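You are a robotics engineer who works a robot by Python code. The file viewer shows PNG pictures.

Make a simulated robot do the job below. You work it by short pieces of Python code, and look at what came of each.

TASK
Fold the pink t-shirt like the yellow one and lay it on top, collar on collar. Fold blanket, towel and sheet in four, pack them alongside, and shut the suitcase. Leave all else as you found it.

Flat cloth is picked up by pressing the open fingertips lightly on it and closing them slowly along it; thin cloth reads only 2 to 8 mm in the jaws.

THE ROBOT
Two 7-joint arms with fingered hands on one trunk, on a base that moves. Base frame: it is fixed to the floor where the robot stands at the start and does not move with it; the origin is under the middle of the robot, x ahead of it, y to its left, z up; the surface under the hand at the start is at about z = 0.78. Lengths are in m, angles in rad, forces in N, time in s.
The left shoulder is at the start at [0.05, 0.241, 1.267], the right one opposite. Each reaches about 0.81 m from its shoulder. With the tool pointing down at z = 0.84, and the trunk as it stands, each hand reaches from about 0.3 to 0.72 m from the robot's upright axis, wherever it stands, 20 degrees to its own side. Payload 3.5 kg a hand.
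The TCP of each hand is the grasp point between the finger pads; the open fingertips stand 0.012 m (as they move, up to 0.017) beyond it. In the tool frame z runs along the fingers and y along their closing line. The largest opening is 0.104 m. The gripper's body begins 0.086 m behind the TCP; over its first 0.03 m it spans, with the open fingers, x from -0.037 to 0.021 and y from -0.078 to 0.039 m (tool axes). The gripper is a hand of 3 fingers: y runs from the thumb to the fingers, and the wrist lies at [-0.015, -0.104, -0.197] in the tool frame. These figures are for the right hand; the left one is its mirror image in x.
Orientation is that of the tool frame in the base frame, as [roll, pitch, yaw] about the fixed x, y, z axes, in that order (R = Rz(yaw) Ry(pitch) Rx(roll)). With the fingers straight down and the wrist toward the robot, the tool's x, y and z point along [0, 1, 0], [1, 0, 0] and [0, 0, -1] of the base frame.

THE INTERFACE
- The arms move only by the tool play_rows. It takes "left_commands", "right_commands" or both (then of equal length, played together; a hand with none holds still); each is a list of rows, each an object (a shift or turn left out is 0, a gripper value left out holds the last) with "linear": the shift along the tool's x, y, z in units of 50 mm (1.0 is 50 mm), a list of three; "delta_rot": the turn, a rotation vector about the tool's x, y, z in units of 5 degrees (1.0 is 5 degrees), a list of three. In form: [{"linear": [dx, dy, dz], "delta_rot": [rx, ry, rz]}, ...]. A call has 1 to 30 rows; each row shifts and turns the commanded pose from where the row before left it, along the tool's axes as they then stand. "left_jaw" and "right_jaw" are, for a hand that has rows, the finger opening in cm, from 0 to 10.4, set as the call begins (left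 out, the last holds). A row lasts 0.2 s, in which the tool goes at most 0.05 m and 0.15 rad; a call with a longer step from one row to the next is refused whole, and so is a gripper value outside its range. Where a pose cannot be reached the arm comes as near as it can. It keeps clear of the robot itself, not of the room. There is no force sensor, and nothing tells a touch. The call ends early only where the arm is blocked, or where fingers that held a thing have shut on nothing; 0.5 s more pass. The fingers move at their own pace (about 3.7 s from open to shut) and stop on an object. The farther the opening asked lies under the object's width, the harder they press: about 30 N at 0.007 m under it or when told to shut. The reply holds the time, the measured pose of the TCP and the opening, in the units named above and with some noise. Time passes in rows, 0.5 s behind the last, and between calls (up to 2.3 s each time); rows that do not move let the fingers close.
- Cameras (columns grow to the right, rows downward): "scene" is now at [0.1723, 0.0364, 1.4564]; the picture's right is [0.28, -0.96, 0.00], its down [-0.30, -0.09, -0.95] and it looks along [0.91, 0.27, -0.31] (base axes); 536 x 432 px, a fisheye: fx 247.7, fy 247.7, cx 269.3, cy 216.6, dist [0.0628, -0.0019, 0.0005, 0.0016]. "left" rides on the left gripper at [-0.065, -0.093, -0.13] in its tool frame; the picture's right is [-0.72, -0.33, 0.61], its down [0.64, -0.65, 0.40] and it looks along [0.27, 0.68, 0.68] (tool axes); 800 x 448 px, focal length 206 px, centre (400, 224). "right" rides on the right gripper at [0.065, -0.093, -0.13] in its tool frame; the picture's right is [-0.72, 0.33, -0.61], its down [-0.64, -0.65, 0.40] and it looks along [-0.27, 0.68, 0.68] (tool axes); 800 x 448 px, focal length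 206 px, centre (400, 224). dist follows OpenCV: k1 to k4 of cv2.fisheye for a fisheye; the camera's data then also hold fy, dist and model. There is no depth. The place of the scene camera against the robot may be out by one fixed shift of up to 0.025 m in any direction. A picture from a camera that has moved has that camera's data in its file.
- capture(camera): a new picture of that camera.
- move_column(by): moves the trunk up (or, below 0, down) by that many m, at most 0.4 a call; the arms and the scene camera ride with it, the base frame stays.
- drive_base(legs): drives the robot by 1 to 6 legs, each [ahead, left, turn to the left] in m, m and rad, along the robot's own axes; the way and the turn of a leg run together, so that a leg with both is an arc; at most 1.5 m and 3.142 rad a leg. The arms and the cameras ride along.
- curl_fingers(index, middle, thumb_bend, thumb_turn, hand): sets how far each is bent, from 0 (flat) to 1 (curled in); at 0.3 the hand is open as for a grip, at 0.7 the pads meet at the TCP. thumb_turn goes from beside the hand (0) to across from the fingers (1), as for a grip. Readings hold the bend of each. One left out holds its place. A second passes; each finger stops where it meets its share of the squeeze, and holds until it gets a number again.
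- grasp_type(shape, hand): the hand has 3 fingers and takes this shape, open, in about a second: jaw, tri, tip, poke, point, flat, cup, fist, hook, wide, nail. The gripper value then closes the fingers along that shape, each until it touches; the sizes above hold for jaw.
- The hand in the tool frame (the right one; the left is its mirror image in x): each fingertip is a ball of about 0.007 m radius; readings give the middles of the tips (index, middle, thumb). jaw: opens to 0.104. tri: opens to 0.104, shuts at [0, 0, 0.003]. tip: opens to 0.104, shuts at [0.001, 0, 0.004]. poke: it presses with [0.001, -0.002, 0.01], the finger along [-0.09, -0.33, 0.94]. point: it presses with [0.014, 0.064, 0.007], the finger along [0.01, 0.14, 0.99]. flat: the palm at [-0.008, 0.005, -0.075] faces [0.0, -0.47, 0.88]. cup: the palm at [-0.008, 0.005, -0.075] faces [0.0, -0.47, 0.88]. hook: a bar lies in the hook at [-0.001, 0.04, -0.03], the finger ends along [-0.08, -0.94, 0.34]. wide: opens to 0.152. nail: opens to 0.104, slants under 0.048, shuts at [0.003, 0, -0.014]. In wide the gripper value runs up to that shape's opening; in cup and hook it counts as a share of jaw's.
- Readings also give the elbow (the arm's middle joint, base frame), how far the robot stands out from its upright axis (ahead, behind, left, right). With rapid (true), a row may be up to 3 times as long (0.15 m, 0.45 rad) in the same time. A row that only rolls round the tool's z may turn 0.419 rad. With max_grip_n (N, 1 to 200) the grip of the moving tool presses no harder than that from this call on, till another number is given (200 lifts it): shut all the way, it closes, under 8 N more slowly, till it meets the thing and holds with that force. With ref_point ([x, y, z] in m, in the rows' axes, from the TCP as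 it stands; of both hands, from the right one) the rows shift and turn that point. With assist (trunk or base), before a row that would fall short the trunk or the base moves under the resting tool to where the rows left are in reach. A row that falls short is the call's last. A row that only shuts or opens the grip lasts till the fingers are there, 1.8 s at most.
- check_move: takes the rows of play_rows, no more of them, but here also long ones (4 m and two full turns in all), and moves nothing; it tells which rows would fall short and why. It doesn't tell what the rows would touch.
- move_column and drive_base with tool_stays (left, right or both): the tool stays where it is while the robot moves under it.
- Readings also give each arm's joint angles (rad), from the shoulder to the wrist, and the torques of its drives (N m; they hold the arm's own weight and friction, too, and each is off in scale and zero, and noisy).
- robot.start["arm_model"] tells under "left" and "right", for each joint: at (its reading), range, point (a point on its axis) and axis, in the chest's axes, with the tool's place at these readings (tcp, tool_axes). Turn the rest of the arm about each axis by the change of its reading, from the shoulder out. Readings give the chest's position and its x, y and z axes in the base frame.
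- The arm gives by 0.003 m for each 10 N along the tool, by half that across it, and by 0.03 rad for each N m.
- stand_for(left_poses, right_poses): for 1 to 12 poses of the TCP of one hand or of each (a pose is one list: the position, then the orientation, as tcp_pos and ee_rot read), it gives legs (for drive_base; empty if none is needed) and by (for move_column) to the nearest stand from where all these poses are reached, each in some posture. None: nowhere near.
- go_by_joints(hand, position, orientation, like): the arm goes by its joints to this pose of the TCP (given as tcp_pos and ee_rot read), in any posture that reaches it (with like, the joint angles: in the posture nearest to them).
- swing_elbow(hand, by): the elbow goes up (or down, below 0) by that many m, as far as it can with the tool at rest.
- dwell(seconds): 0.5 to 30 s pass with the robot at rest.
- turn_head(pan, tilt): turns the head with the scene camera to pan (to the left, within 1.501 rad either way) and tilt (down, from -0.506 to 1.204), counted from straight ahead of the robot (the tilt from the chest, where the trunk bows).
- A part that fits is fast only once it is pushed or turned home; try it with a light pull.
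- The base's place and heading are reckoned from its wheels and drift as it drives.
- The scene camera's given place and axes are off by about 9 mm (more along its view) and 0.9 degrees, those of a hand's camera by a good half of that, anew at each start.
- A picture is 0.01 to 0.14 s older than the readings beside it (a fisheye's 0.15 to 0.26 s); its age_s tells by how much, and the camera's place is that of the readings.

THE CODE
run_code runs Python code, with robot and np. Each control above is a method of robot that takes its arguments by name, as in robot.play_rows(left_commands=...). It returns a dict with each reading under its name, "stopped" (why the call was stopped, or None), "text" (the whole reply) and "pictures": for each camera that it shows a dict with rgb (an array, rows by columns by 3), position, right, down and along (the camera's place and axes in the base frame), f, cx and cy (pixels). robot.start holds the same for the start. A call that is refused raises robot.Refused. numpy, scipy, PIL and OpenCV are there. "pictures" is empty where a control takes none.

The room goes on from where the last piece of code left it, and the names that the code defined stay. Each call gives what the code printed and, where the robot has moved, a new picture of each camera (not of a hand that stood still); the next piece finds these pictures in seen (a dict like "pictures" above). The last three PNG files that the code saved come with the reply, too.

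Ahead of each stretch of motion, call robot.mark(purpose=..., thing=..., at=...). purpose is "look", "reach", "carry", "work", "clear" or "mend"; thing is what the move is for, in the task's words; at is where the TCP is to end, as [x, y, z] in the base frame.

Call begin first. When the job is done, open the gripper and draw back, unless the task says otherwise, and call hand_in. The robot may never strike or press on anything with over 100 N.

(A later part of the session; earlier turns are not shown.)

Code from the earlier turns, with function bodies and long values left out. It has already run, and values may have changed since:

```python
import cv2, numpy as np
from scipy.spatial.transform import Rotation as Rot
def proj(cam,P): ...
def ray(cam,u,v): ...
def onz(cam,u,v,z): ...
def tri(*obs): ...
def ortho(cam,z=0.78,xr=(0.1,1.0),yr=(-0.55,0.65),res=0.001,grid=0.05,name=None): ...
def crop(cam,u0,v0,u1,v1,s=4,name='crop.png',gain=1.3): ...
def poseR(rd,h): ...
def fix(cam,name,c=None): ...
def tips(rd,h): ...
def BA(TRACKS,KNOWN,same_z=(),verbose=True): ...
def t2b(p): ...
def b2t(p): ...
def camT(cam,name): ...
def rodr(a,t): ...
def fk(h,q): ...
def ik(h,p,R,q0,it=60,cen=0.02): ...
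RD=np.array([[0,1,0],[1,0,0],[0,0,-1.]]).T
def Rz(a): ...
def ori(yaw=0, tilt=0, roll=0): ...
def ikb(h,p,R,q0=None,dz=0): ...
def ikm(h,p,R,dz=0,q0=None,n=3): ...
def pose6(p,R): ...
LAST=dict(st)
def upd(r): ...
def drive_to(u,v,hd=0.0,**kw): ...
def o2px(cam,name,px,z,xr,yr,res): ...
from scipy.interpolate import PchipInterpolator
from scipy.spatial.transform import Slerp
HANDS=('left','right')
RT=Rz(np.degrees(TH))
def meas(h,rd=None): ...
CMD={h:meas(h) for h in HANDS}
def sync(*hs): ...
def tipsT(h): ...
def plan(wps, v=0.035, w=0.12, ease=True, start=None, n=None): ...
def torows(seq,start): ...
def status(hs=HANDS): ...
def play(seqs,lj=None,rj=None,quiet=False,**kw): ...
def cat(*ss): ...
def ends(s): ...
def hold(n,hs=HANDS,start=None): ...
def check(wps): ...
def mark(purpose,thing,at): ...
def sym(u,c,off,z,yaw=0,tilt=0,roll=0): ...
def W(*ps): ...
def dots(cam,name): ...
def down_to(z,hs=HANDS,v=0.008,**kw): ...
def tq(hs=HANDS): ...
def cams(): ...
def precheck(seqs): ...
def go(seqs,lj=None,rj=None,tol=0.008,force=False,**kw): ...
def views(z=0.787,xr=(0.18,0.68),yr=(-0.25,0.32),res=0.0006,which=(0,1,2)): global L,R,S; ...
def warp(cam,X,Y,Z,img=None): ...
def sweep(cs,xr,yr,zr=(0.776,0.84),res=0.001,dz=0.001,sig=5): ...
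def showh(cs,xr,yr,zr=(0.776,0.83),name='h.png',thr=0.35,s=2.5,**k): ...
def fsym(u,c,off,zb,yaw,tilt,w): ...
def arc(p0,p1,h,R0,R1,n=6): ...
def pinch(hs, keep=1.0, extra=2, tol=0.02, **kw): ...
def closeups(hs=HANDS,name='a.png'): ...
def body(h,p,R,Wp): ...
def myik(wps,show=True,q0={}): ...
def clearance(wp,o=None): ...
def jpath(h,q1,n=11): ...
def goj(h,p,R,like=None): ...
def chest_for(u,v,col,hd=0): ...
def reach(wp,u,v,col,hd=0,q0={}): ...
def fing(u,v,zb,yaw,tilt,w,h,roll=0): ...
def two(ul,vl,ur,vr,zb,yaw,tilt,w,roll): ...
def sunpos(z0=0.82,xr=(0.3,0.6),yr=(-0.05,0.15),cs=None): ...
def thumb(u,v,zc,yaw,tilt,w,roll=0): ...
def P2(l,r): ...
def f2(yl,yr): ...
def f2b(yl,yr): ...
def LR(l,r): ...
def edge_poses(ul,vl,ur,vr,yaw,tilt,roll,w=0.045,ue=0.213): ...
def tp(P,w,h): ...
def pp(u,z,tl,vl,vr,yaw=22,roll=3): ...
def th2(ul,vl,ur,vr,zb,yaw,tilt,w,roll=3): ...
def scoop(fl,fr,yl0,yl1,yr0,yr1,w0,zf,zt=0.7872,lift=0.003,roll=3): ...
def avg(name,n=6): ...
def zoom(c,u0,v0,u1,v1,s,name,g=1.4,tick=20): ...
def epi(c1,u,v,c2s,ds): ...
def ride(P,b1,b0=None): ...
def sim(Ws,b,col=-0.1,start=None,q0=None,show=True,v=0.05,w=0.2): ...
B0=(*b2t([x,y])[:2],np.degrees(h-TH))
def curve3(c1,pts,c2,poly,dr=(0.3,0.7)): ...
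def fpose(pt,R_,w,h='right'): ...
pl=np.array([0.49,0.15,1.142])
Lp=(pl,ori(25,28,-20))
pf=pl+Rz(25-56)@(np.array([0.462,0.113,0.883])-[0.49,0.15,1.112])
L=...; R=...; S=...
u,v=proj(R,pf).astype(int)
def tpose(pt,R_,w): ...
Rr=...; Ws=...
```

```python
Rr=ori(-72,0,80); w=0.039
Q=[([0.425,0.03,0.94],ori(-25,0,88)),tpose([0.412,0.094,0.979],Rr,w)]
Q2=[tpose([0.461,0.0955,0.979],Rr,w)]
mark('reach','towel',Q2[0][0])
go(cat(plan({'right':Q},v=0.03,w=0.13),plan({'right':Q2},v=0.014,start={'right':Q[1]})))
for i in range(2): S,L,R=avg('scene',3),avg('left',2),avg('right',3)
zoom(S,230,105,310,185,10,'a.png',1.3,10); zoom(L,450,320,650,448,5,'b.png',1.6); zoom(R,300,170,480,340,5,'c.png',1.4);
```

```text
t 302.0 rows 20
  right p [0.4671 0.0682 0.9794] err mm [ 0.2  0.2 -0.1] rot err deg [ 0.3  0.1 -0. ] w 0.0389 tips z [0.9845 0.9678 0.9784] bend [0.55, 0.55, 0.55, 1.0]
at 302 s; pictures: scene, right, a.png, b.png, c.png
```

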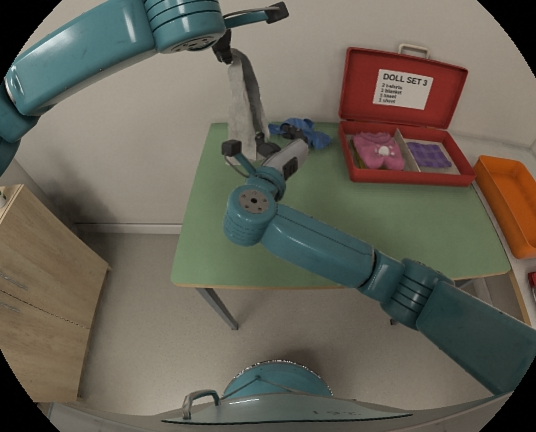

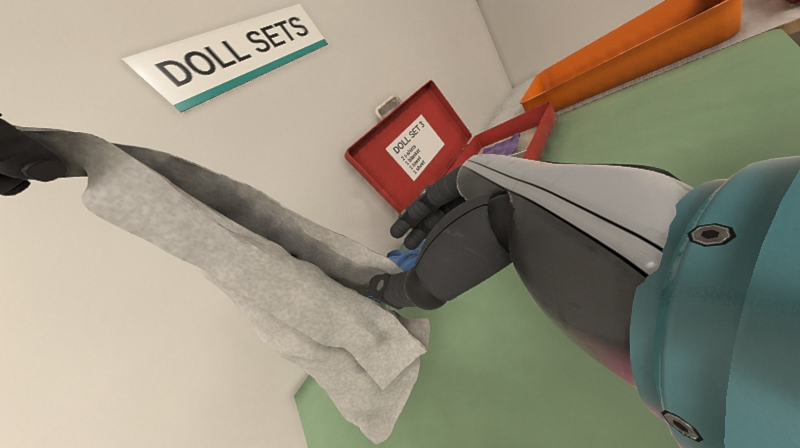

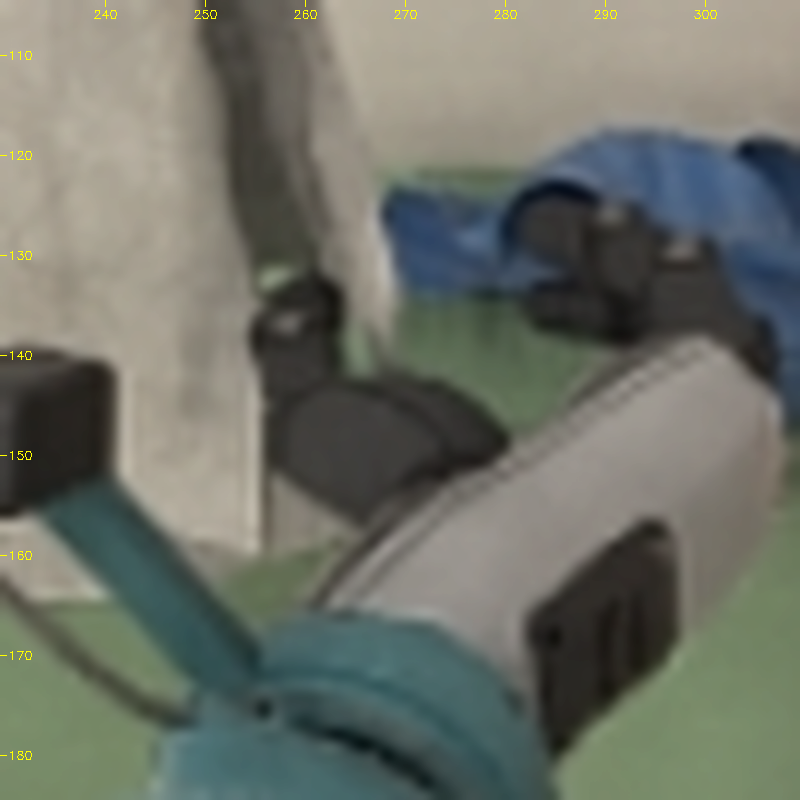

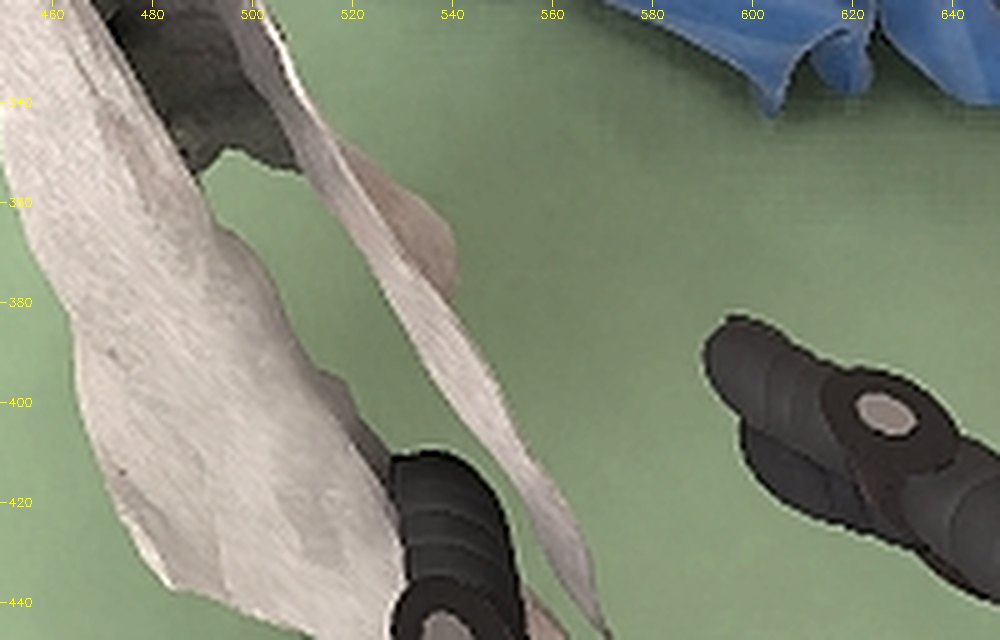

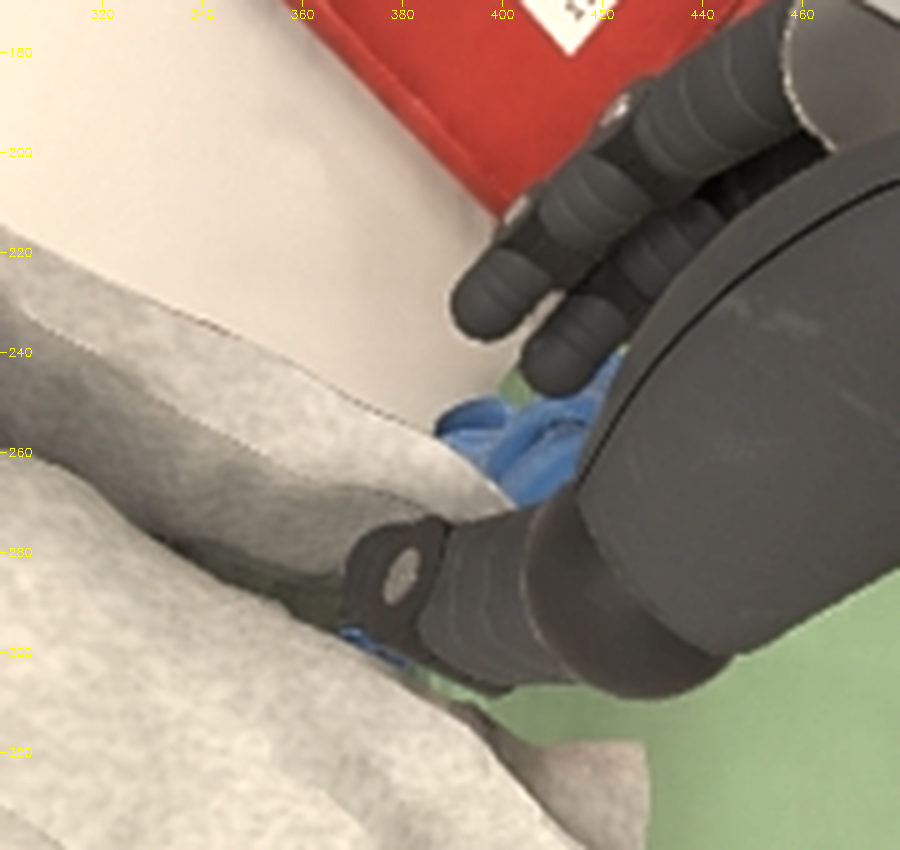

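```python
seq=[tpose(np.array([0.461,0.0955,0.979])+np.array([0.003,-0.003,0.002])*min(1,i/3),Rr,max(0,0.039*(1-(i-0.5)/6.5))) for i in range(1,11)]
go({'right':seq},rj=0,tol=0.02,max_grip_n=15); print(LAST['right_fingertips'])
S,L,R=cams()
zoom(S,230,105,310,185,10,'a.png',1.3,10); zoom(L,450,320,650,448,5,'b.png',1.6); zoom(R,300,170,480,340,5,'c.png',1.4)
def pair(c,z,phi,half,hl,hr,tl=0,rl=0,rr=0,tr=None):
    n=np.array([-np.sin(np.radians(phi)),np.cos(np.radians(phi))])
    return LR(([*(np.array(c)+half*n),z],ori(hl,tl,rl)),([*(np.array(c)-half*n),z],ori(hr,tl if tr is None else tr,rr)))
for phi,hl,hr in ((55,30,70),(45,22,65)):
  d=np.array([np.cos(np.radians(phi)),np.sin(np.radians(phi))])
  for P0 in ((0.42,0.0),(0.40,0.04),(0.37,0.04)):
    P0=np.array(P0)
    Ws=[LR(([0.46,0.14,1.12],ori(25,22,-14)),([0.47,0.02,1.01],ori(-20,5,55))),pair(P0,1.075,phi,0.09,hl,hr,15),pair(P0+0.01*d,1.03,phi,0.09,hl,hr,12),pair(P0+0.13*d,0.905,phi,0.09,hl,hr,5),pair(P0+0.015*d,0.80,phi,0.09,hl,hr,0)]
    print(phi,P0); sim(Ws,B0,start=CMD)
```

```text
t 306.6 rows 10
  right p [0.4643 0.0833 0.9814] err mm [ 0.5 -0.2 -0.1] rot err deg [-0.1  0.  -0.1] w 0.0 tips z [0.9857 0.9698 0.9785] bend [0.7, 0.71, 0.7, 1.0]
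[[0.005, 0.0024, 0.0038], [-0.011, 0.0023, 0.0047], [-0.0022, -0.0072, 0.0044]]
55 [0.42 0.  ]
   l 41 39 36 33 34 34 34 34 34 34 34 34 34 31 33 39 43 37 34 34 34 33
   r 34 31 10 -- -- -- -- -- -- -- -- -- -- -- -- -- -- -- -- -- -- 34
   c 11 10  8  7  6  6  6  6  6  7  7  8  9  9  9  9  9  9  8  8  8  8
55 [0.4  0.04]
   l 41 39 36 33 34 34 34 34 34 34 34 34 34 34 41 48 38 34 34 34 35 37
   r 34 30  9 -- -- -- -- -- -- -- -- -- -- -- -- -- -- -- -- -- -- --
   c 11 10  8  7  6  6  6  6  6  7  7  8  9 10  9  9  9  9  8  8  8  8
55 [0.37 0.04]
   l 42 39 36 33 34 34 34 34 34 34 34 34 34 34 41 44 36 34 34 34 35 37
   r 34 30  9 -- -- -- -- -- -- -- -- -- -- -- -- -- -- -- -- -- -- --
   c 11 10  8  7  6  6  6  6  6  7  7  8  9  9  9  9  9  9  8  8  8  8
45 [0.42 0.  ]
   l 41 39 36 33 34 34 34 34 34 34 34 34 34 39 47 51 46 43 41 41 41
   r 34 30  8 -- -- -- -- -- -- -- -- -- -- -- -- -- -- -- -- -- --
   c 11 10  8  7  6  6  7  7  7  8  9  9 10 10 10 10  9  9  9  8  8
45 [0.4  0.04]
   l 41 39 36 33 34 34 34 34 34 34 34 34 34 39 46 47 41 38 37 37 37
   r 34 30  7 -- -- -- -- -- -- -- -- -- -- -- -- -- -- -- -- -- --
   c 11  9  8  7  6  6  6  6  7  8  9 10 10 10 10 10  9  9  9  8  8
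45 [0.37 0.04]
   l 42 39 36 33 34 34 34 34 34 34 34 34 34 39 39 43 36 34 34 34 36
   r 34 30  7 -- -- -- -- -- -- -- -- -- -- -- -- -- -- -- -- -- --
   c 11  9  8  7  6  6  6  6  7  8  9 10 10 10 10 10  9  9  9  8  8
at 307 s; pictures: scene, right, a.png, b.png, c.png
```

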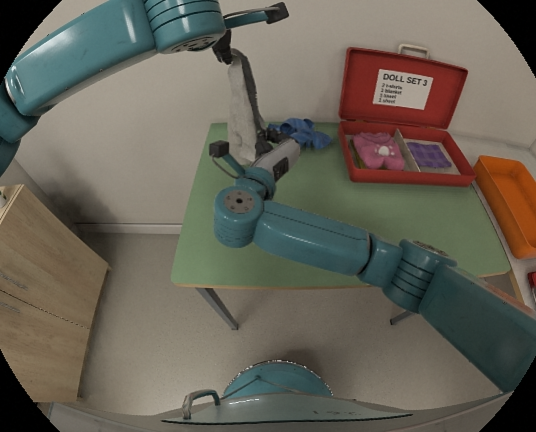

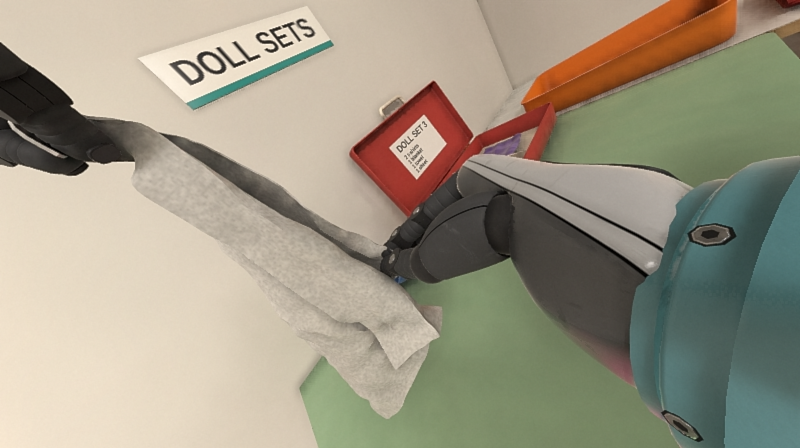

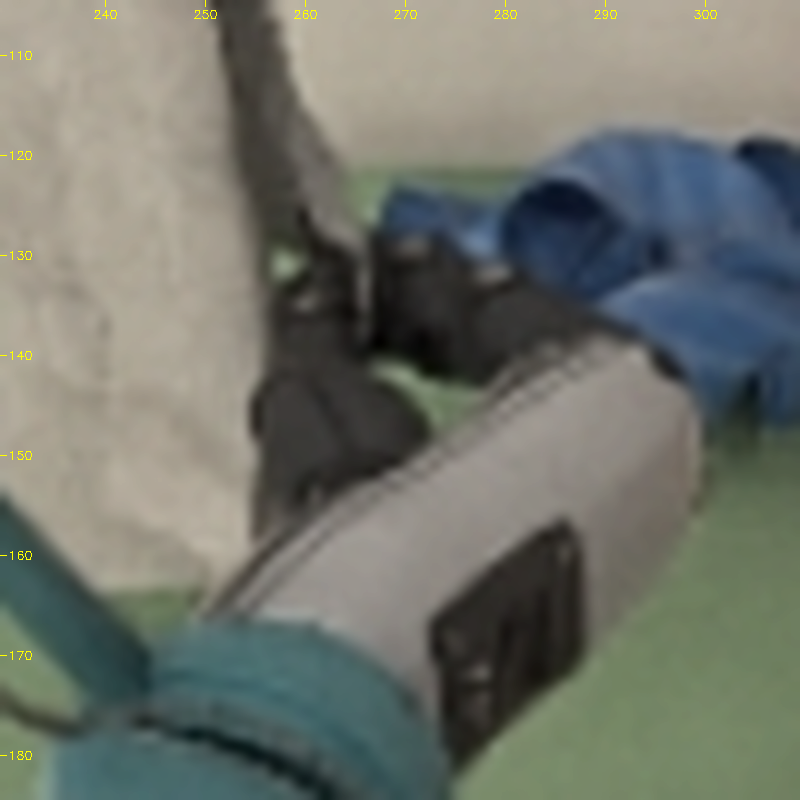

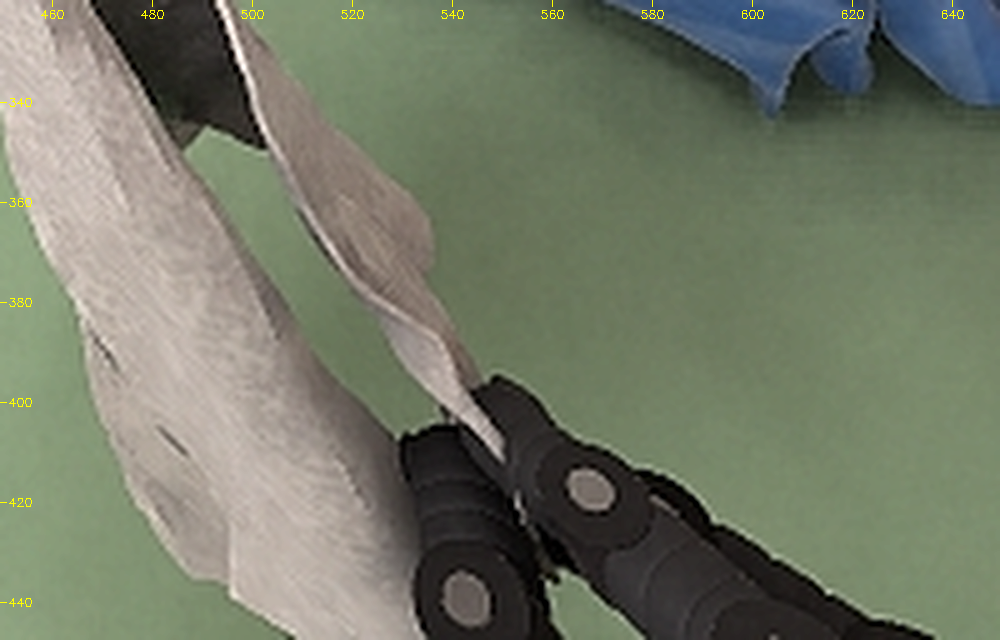

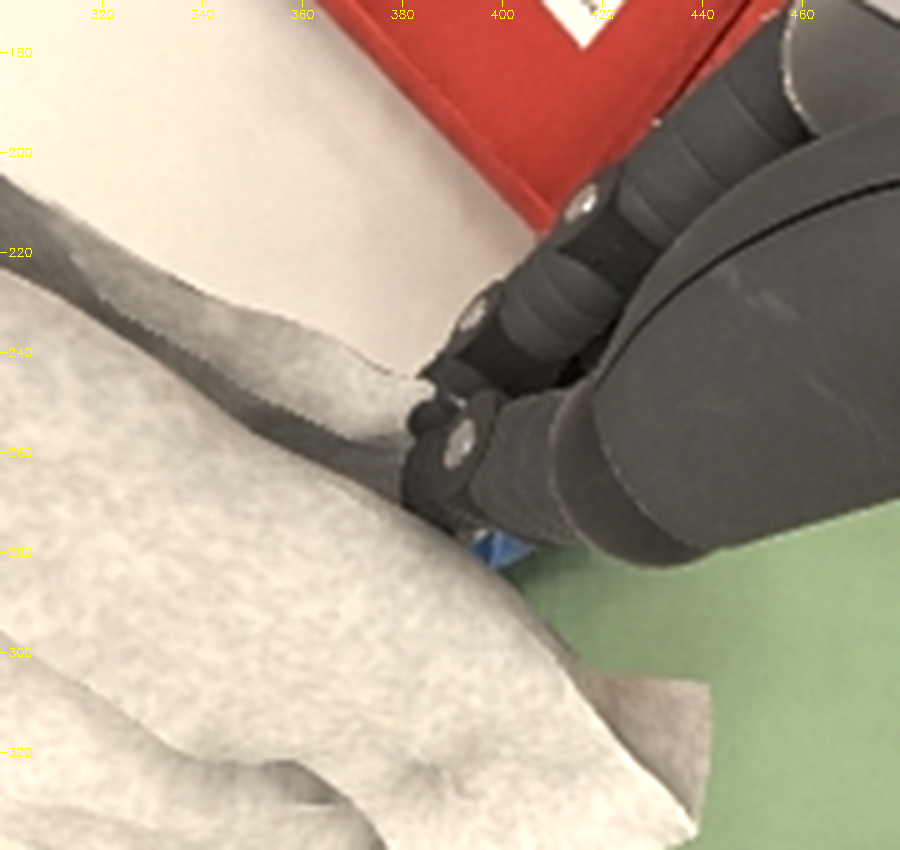

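```python
print(LAST['right_joint angles'],LAST['left_joint angles'])
phi,hl,hr=45,22,65; d=np.array([np.cos(np.radians(phi)),np.sin(np.radians(phi))]); P0=np.array((0.42,0.0))
Ws=[LR(([0.46,0.14,1.12],ori(25,22,-14)),([0.47,0.02,1.01],ori(-20,5,55))),pair(P0,1.075,phi,0.09,hl,hr,15)]
o,s,cl=sim(Ws,B0,start=CMD)
for a in o['right']: print(a[0].round(2),round(a[1],3),a[3][3].round(2))
print(precheck(plan(W(*Ws)))[1])
```

```text
[0.983, -0.031, -1.267, 1.503, 2.471, 1.703, -0.286] [1.873, 0.469, -1.459, 1.819, 0.567, -1.557, 1.742]
   l 41 39 36 33 34 34 34 34 34 34 34 34 34 34
   r 34 31 13 -- -- -- -- -- -- -- -- -- -- --
   c 11 10  8  7  6  6  7  7  7  7  8  8  9 10
[ 0.92  0.1  -1.18  1.71  2.52  1.56 -0.49] 0.0 [ 0.16 -0.18  0.95]
[ 0.72  0.11 -0.89  1.84  2.55  1.3  -0.87] 0.0 [ 0.12 -0.19  0.92]
[ 0.54 -0.03 -0.55  1.93  2.73  1.09 -1.41] 0.0 [ 0.07 -0.15  0.89]
[ 0.52 -0.14 -0.33  1.97  2.84  1.11 -1.88] 0.056 [ 0.07 -0.13  0.9 ]
[ 0.57 -0.38 -0.02  1.99  2.84  1.3  -2.43] 0.12 [ 0.07 -0.07  0.92]
[ 0.67 -0.38  0.16  2.01  2.84  1.48 -2.74] 0.186 [ 0.1  -0.07  0.93]
[ 0.75 -0.38  0.27  2.01  2.84  1.6  -2.96] 0.214 [ 0.12 -0.07  0.95]
[ 0.79 -0.38  0.3   2.    2.84  1.65 -2.98] 0.225 [ 0.13 -0.07  0.95]
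[ 0.83 -0.38  0.32  1.98  2.84  1.7  -2.98] 0.242 [ 0.14 -0.08  0.96]
[ 0.86 -0.34  0.34  1.97  2.84  1.74 -2.98] 0.28 [ 0.14 -0.09  0.96]
[ 0.89 -0.29  0.35  1.98  2.84  1.79 -2.98] 0.325 [ 0.15 -0.1   0.97]
[ 0.91 -0.24  0.35  1.98  2.84  1.82 -2.98] 0.371 [ 0.16 -0.12  0.97]
[ 0.93 -0.19  0.35  2.    2.84  1.86 -2.98] 0.419 [ 0.17 -0.13  0.97]
[ 0.94 -0.13  0.34  2.04  2.84  1.88 -2.98] 0.47 [ 0.17 -0.15  0.97]
right hand would fall short: row 7, 8, 9, 10, 11, 12, 13, 14, 15, 16, 17, 18, 19, 20, 21, 22, 23 (row 7: joint 5 at its end (1 is at the shoulder); short by 0.006 m and 0.087 rad; another posture of the arm reaches the last pose; with assist the robot looks for a place from which the rows are in reach)
left fingertips at the last pose, as now bent (base frame): [[0.306, 0.202, 1.072], [0.293, 0.208, 1.072], [0.295, 0.197, 1.069]]
right fingertips at the last pose, as now bent (base frame): [[0.464, 0.139, 1.072], [0.48, 0.139, 1.072], [0.471, 0.13, 1.07]]
at 307 s; pictures: scene
```

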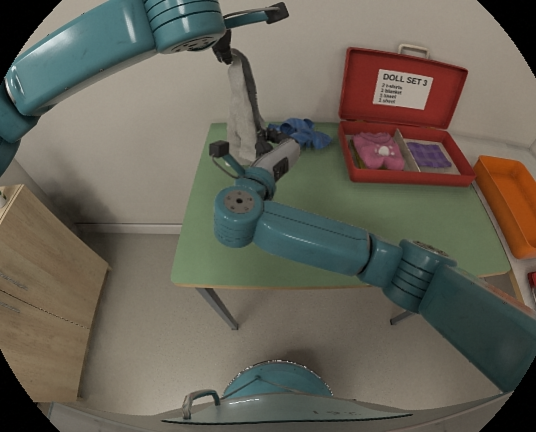

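```python
phi,hl,hr=48,24,66; d=np.array([np.cos(np.radians(phi)),np.sin(np.radians(phi))]); P0=np.array((0.42,0.01))
res=[]
for r1 in (60,70,80,90,100,110):
  for y2 in (25,45):
    Ws=[LR(([0.485,0.147,1.138],ori(25,26,-18)),([0.468,0.05,0.99],ori(-28,0,r1))),
        LR(([0.46,0.13,1.125],ori(25,24,-14)),([0.48,0.02,1.0],ori(y2,0,r1))),
        LR(([0.40,0.10,1.10],ori(24,19,-6)),([0.487,-0.025,1.03],ori(58,8,45))),
        pair(P0,1.075,phi,0.088,hl,hr,15)]
    s=plan(W(*Ws),v=0.03,w=0.12); ok,t=precheck(s); print(r1,y2,len(s['left']),ok,t.split('\n')[0][:230] if not ok else '')
```

```text
60 25 30 False right hand would fall short: row 7, 8, 9, 10, 11, 12, 13, 14, 15, 16, 17, 18, 19, 20, 21, 22 (row 7: joint 5 at its end (1 is at the shoulder); short by 0.002 m and 0.052 rad; another posture of the arm reaches the last pose; with
60 45 30 False right hand would fall short: row 7, 8, 9, 10, 11, 12, 13, 14, 15, 16, 17, 18, 19, 20, 21, 22, 27 (row 7: joint 5 at its end (1 is at the shoulder); short by 0.003 m and 0.087 rad; another posture of the arm reaches the last pose; 
70 25 30 False left hand would fall short: row 29 (row 29: the arm would meet the other arm; short by 0.005 m and 0.017 rad; another posture of the arm reaches the last pose; with assist the robot looks for a place from which the rows are in rea
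70 45 31 False right hand would fall short: row 7, 8, 9, 10, 11, 12, 13, 14, 15, 16, 17, 18, 19, 20, 21, 22, 23, 24, 25, 26, 27, 28, 29, 30 (row 7: joint 5 at its end (1 is at the shoulder); short by 0.004 m and 0.105 rad; another posture of the
80 25 31 False right hand would fall short: row 19, 20, 21, 22, 23, 24 (row 19: the arm is stretched; short by 0.01 m and 0.122 rad; another posture of the arm reaches the last pose; with assist the robot looks for a place from which the rows ar
80 45 32 False right hand would fall short: row 17, 18, 19, 20, 21, 22, 23, 24, 25 (row 17: joint 5 at its end (1 is at the shoulder); short by 0.005 m and 0.122 rad; another posture of the arm reaches the last pose; with assist the robot looks 
90 25 32 False right hand would fall short: row 18, 19, 20, 21, 22, 23, 24 (row 18: the arm is stretched; short by 0.005 m and 0.087 rad; another posture of the arm reaches the last pose; with assist the robot looks for a place from which the ro
90 45 34 False right hand would fall short: row 16, 17, 18, 19, 20, 21, 22, 23, 24, 25, 26 (row 16: the arm is stretched; short by 0.004 m and 0.122 rad; another posture of the arm reaches the last pose; with assist the robot looks for a place f
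100 25 34 False right hand would fall short: row 17, 18, 19, 20, 21, 22, 23, 24, 25, 26 (row 17: joint 4 at its end (1 is at the shoulder); short by 0.006 m and 0.105 rad; another posture of the arm reaches the last pose; with assist the robot lo
100 45 36 False right hand would fall short: row 15, 16, 17, 18, 19, 20, 21, 22, 23, 24, 25, 26, 27 (row 15: the arm is stretched; short by 0.003 m and 0.105 rad; another posture of the arm reaches the last pose; with assist the robot looks for a
110 25 36 False right hand would fall short: row 16, 17, 18, 19, 20, 21, 22, 23, 24, 25, 26, 27 (row 16: the arm is stretched; short by 0.005 m and 0.105 rad; another posture of the arm reaches the last pose; with assist the robot looks for a pla
110 45 38 False right hand would fall short: row 14, 15, 16, 17, 18, 19, 20, 21, 22, 23, 24, 25, 26, 27, 28 (row 14: the arm is stretched; short by 0.002 m and 0.07 rad; another posture of the arm reaches the last pose; with assist the robot look
at 307 s; pictures: scene
```

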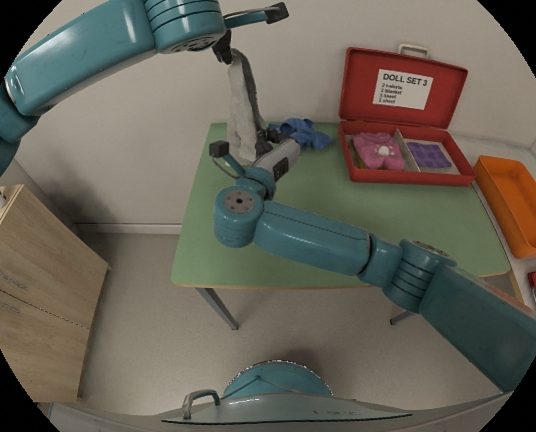

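```python
ch=b2t(LAST['chest position']); A=RT.T@np.array(LAST['chest axes']).T
def fkT(h,q):
    p,R_,pts,axs=fk(h,q); return A@p+ch,A@R_,pts@A.T+ch
def ypr(R_):
    y,p,r=Rot.from_matrix(R_@RD.T).as_euler('ZYX',degrees=True); return np.round([y,-p,r])
q0=np.array(LAST['right_joint angles']); print(fkT('right',q0)[0],ypr(fkT('right',q0)[1]))
def solve_pos(h,q,p):
    q=q.copy()
    for k in range(60):
        pp,RR,pts,axs=fk(h,q); e=A.T@(np.array(p)-ch)-pp; J=np.cross(axs,pp-pts).T[:,:4]
        q[:4]+=J.T@np.linalg.solve(J@J.T+1e-5*np.eye(3),e)
    return q
for q6 in (1.3,0.9,0.5,0.2,0,-0.3,-0.6):
    q=q0.copy(); q[5]=q6; q=solve_pos('right',q,[0.475,0.04,0.995]); print(q.round(2),ypr(fkT('right',q)[1]))
for p,R_ in (([0.48,0.02,1.0],ori(35,0,70)),([0.487,-0.025,1.03],ori(58,8,45)),([0.485,-0.05,1.075],ori(66,15,0))):
    for qs in ([0.9,0.1,-1.2,1.6,1.0,-0.6,1.0],[1.5,0.4,-1.5,1.6,-0.3,-1.0,1.0]):
        q,e,mg,pts=ik('right',A.T@(np.array(p)-ch),A.T@R_,qs,it=200); print(p,ypr(R_),q.round(2),round(e,3))
```

```text
[0.46471709 0.083142   0.98225645] [-72.   0.  80.]
[ 0.9   0.29 -1.17  1.77  2.47  1.3  -0.29] [-55.   1.  86.]
[ 0.87  0.45 -1.13  1.8   2.47  0.9  -0.29] [-40.   7.  87.]
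[ 0.9   0.56 -1.09  1.74  2.47  0.5  -0.29] [-25.  13.  84.]
[ 0.94  0.59 -1.06  1.65  2.47  0.2  -0.29] [-13.  16.  81.]
[ 0.97  0.59 -1.04  1.57  2.47  0.   -0.29] [-6. 17. 79.]
[ 1.03  0.56 -1.02  1.41  2.47 -0.3  -0.29] [ 5. 17. 77.]
[ 1.1   0.49 -0.99  1.2   2.47 -0.6  -0.29] [15. 15. 76.]
[0.48, 0.02, 1.0] [35. -0. 70.] [ 1.4   0.18 -0.84  0.43  2.14 -1.36 -0.21] 0.0
[0.48, 0.02, 1.0] [35. -0. 70.] [ 1.45  0.22 -1.16  0.43  2.46 -1.31 -0.25] 0.0
[0.487, -0.025, 1.03] [58.  8. 45.] [ 1.68  0.07 -0.95  0.05  2.02 -1.68 -0.74] 0.03
[0.487, -0.025, 1.03] [58.  8. 45.] [ 1.67  0.22 -1.39  0.35  2.48 -1.55 -0.65] 0.03
[0.485, -0.05, 1.075] [66. 15.  0.] [ 1.58  0.55 -1.01  1.23  1.74 -1.18 -0.56] 0.0
[0.485, -0.05, 1.075] [66. 15.  0.] [ 1.91  0.62 -1.64  1.23  2.23 -0.9  -0.7 ] 0.0
at 307 s; pictures: none, as the robot has not moved
```

```python
End=pair(P0,1.075,phi,0.088,hl,hr,15)
q1,e,mg,_=ik('right',A.T@(np.array(End['right'][0])-ch),A.T@End['right'][1],[1.5,0.5,-1.05,1.3,1.8,-1.2,-0.5],it=200); print(q1.round(2),e)
tt=[0,0.33,0.66,1]
pr=PchipInterpolator(tt,[CMD['right'][0],[0.462,0.035,0.992],[0.472,-0.015,1.022],End['right'][0]])
plf=PchipInterpolator(tt,[CMD['left'][0],[0.47,0.137,1.13],[0.415,0.10,1.105],End['left'][0]])
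sl=Slerp([0,1],Rot.from_matrix([CMD['left'][1],End['left'][1]]))
Ws=[]
for t in np.linspace(0,1,13)[1:]:
    q=solve_pos('right',q0+(q1-q0)*t,pr(t)); R_=fkT('right',q)[1]
    Ws.append(LR((plf(t),sl(t).as_matrix()),(pr(t),R_))); print(round(t,2),ypr(R_),q.round(2),np.linalg.norm(pr(t)-plf(t)).round(3))
sq=plan(W(*Ws),v=0.03,w=0.11); ok,t=precheck(sq); print(len(sq['left']),ok,t[:400])
```

```text
[ 1.58  0.55 -1.02  1.23  1.74 -1.18 -0.56] 1.3646715660856145e-06
0.08 [-61.   4.  84.] [ 0.91  0.15 -1.25  1.67  2.41  1.46 -0.31] 0.177
0.17 [-51.  11.  85.] [ 0.88  0.3  -1.23  1.75  2.35  1.22 -0.33] 0.176
0.25 [-42.  20.  84.] [ 0.87  0.44 -1.22  1.79  2.29  0.98 -0.35] 0.174
0.33 [-32.  30.  79.] [ 0.9   0.56 -1.2   1.8   2.23  0.74 -0.38] 0.172
0.42 [-19.  38.  70.] [ 0.95  0.66 -1.18  1.78  2.17  0.5  -0.4 ] 0.167
0.5 [-3. 45. 57.] [ 1.02  0.74 -1.16  1.75  2.11  0.26 -0.42] 0.161
0.58 [15. 47. 41.] [ 1.11  0.78 -1.15  1.71  2.05  0.02 -0.45] 0.155
0.67 [33. 45. 25.] [ 1.21  0.8  -1.13  1.65  1.99 -0.22 -0.47] 0.153
0.75 [47. 40. 13.] [ 1.31  0.78 -1.11  1.58  1.92 -0.46 -0.49] 0.153
0.83 [57. 32.  5.] [ 1.4   0.73 -1.09  1.5   1.86 -0.7  -0.51] 0.157
0.92 [63. 24.  0.] [ 1.49  0.66 -1.06  1.39  1.8  -0.94 -0.54] 0.164
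1.0 [66. 15. -0.] [ 1.58  0.55 -1.02  1.23  1.74 -1.18 -0.56] 0.176
27 True every row is in reach
left fingertips at the last pose, as now bent (base frame): [[0.303, 0.206, 1.072], [0.289, 0.212, 1.072], [0.291, 0.201, 1.069]]
right fingertips at the last pose, as now bent (base frame): [[0.46, 0.153, 1.072], [0.476, 0.153, 1.072], [0.467, 0.144, 1.07]]
at 307 s; pictures: scene
```

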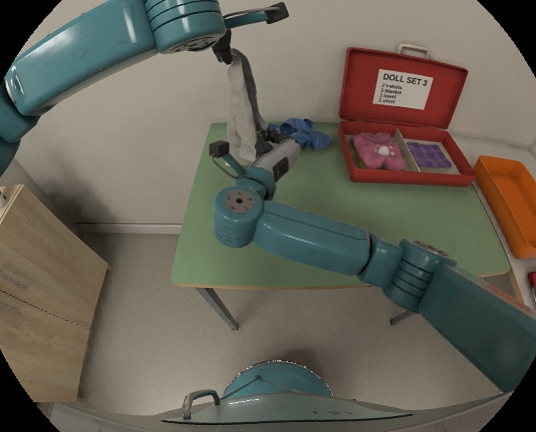

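```python
mark('work','towel',End['right'][0])
go({h:sq[h][:8] for h in HANDS},tol=0.012); print(LAST['right_fingertips'],LAST['right_joint angles'])
S,L,R=cams(); zoom(R,280,150,480,340,5,'a.png',1.4); zoom(S,215,45,330,185,7,'b.png',1.3,10);
```

```text
t 309.6 rows 8
  left p [0.4749 0.1403 1.1327] err mm [-0.1  0.  -0. ] rot err deg [ 0.1  0.2 -0.2] w 0.0 tips z [1.1311 1.1275 1.1253] bend [0.69, 0.72, 0.7, 1.0]
  right p [0.4626 0.0427 0.9896] err mm [ 0.6 -0.6  0.2] rot err deg [ 0.2  0.2 -0. ] w 0.0 tips z [0.9946 0.9796 0.9843] bend [0.71, 0.71, 0.7, 1.0]
[[0.005, 0.0024, 0.0038], [-0.011, 0.0017, 0.0051], [-0.0022, -0.0072, 0.0044]] [1.073, 0.517, -1.454, 1.796, 2.334, 1.054, -0.213]
at 310 s; pictures: scene, right, left, a.png, b.png
```

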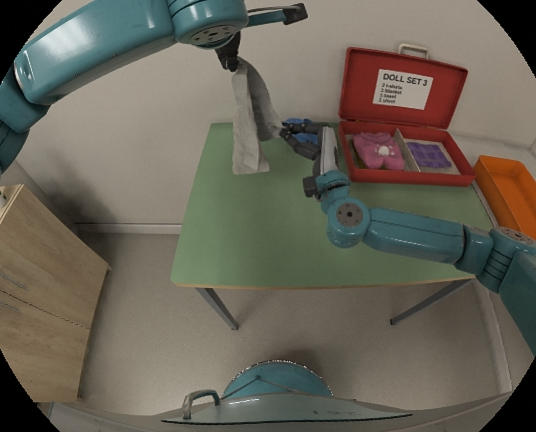

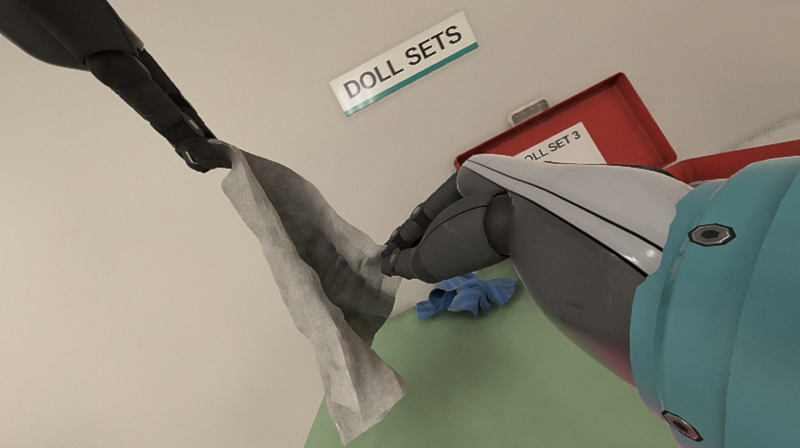

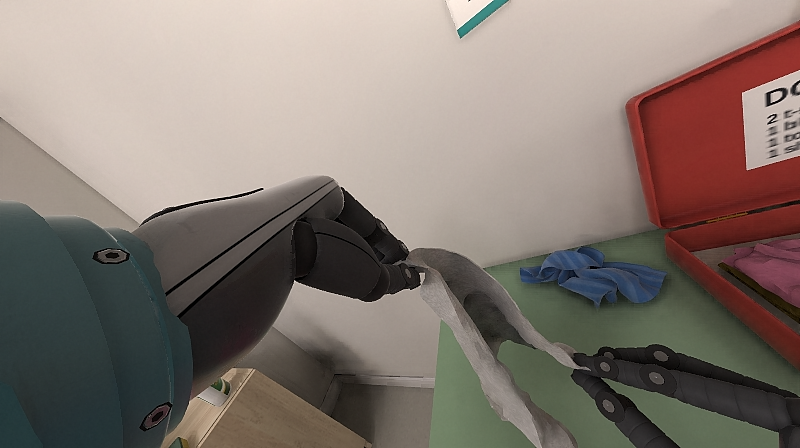

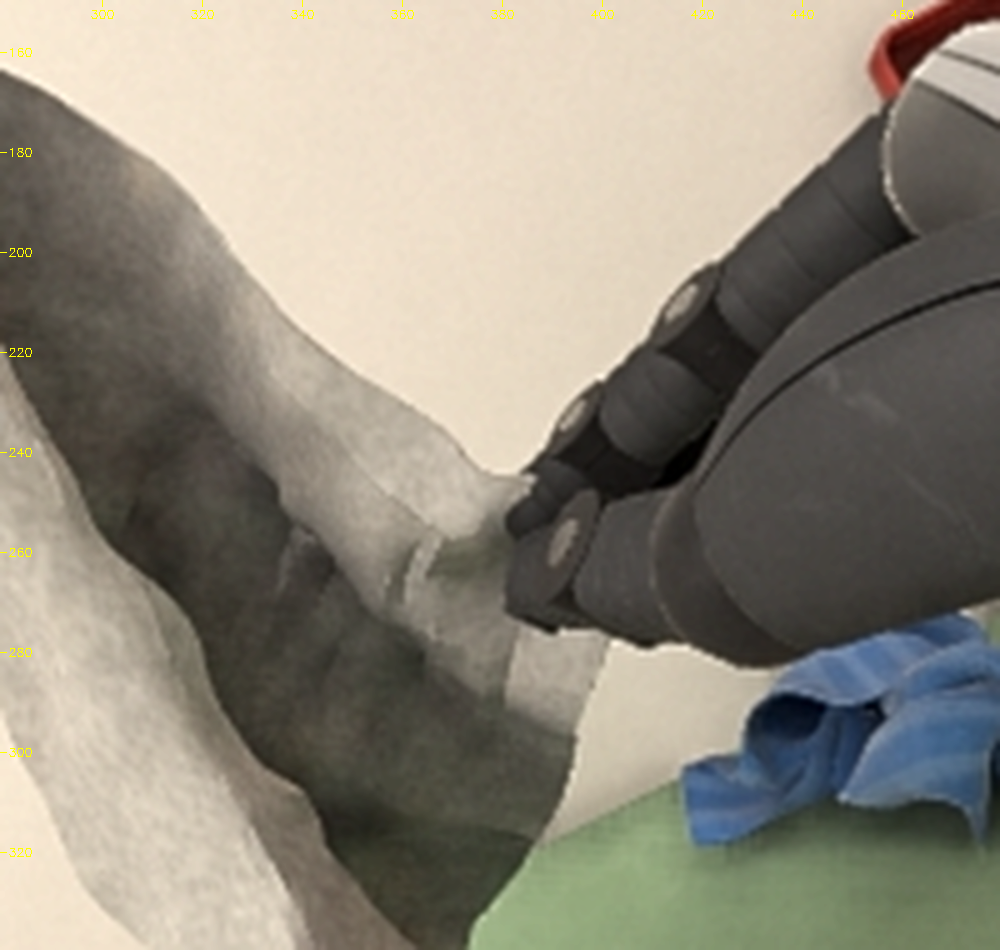

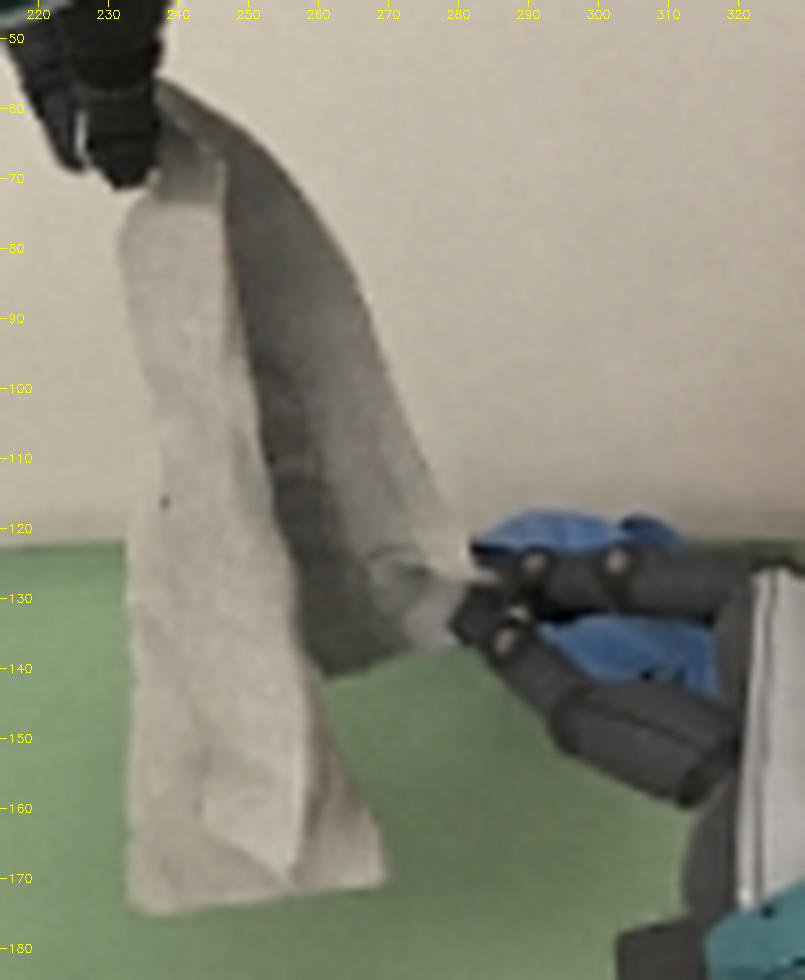

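```python
go({h:sq[h][8:] for h in HANDS},tol=0.012); print(LAST['right_fingertips'],LAST['left_fingertips'],LAST['right_joint angles'])
for i in range(2): S,L,R=avg('scene',3),avg('left',2),avg('right',2)
zoom(S,200,40,400,240,4,'a.png',1.3,20);
```

```text
t 314.2 rows 19
  left p [0.3543 0.0693 1.0752] err mm [-0.3  0.4  0.2] rot err deg [-0.   0.  -0.3] w 0.0 tips z [1.0719 1.0721 1.0694] bend [0.69, 0.72, 0.7, 1.0]
  right p [ 0.4858 -0.0493  1.0755] err mm [ 0.4 -0.4  0.5] rot err deg [-0.4  0.2 -0.3] w 0.0 tips z [1.0724 1.0717 1.0714] bend [0.71, 0.71, 0.7, 1.0]
[[0.005, 0.0024, 0.0038], [-0.0107, 0.0029, 0.0047], [-0.0013, -0.006, 0.0027]] [[-0.0042, 0.0032, 0.0043], [0.0092, -0.0018, 0.0027], [0.002, -0.0097, 0.0034]] [2.368, 0.38, -2.567, 1.229, 0.222, 0.73, 1.808]
at 316 s; pictures: scene, right, left, a.png
```

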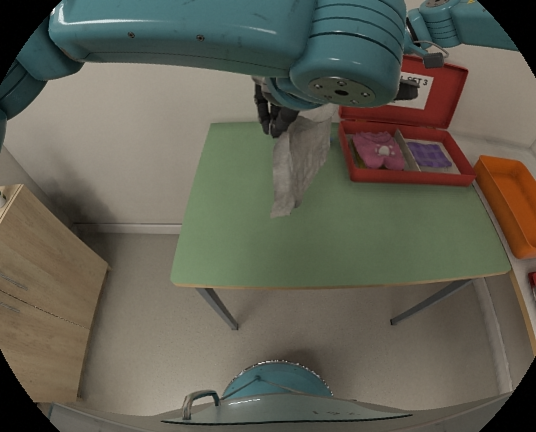

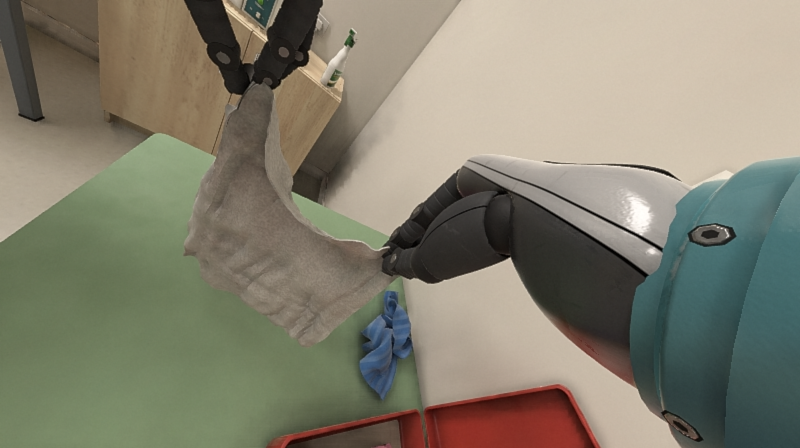

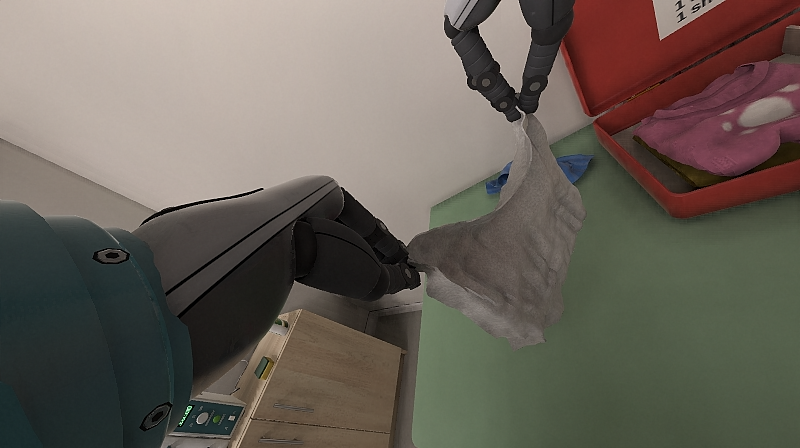

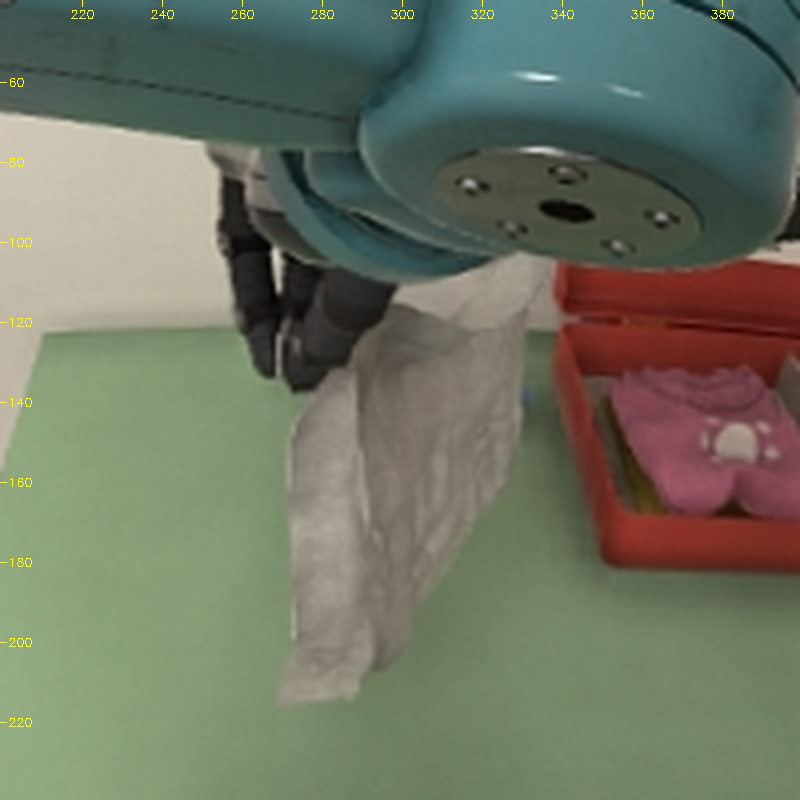

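```python
zoom(R,170,60,410,360,3,'a.png',1.5); zoom(L,390,90,610,360,3,'b.png',1.9)
H=curve3(R,[(271,95),(268,120),(265,150),(270,180),(285,205),(305,226),(330,238),(360,242),(380,249)],L,[(408,247),(418,234),(440,227),(470,221),(497,211),(502,192),(513,160),(517,130),(521,115)],dr=(0.1,0.4))
Pl=tipsT('left').mean(0); Pr=tipsT('right').mean(0)
H=np.vstack([Pl,H,Pr]); print('hem',np.linalg.norm(np.diff(H,axis=0),axis=1).sum(),np.linalg.norm(Pl-Pr))
print(tri((R,303,346),(L,585,212)),tri((R,184,254),(L,545,341),(S,288,214)),tri((R,184,254),(L,515,348),(S,269,215)))
print(LAST['left_elbow'] if 'left_elbow' in LAST else [k for k in LAST])
```

```text
(271, 95) [0.368 0.044 1.087] 0.2 [419. 233.]
(268, 120) [ 0.377 -0.042  1.117] 0.2 [519. 124.]
(265, 150) [0.38  0.009 1.066] 0.3 [475. 219.]
(270, 180) [ 0.39  -0.005  1.055] 0.6 [498. 211.]
(285, 205) [ 0.408 -0.     1.032] 4.6 [501. 214.]
(305, 226) [0.436 0.008 1.007] 2.7 [499. 213.]
(330, 238) [ 0.456 -0.007  1.02 ] 0.1 [504. 185.]
(360, 242) [ 0.461 -0.037  1.063] 0.1 [516. 135.]
(380, 249) [ 0.473 -0.046  1.073] 2.2 [519. 114.]
hem 0.40036117402471527 0.18202374373769742
(array([ 0.50822233, -0.06364975,  0.86928572]), [0.0008, 0.0008]) (array([0.35452786, 0.03858442, 0.84770589]), [0.001, 0.0019, 0.0023]) (array([0.35639416, 0.07351217, 0.82350931]), [0.0202, 0.0093, 0.0143])
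[0.076, 0.359, 1.279]
at 316 s; pictures: a.png, b.png
```

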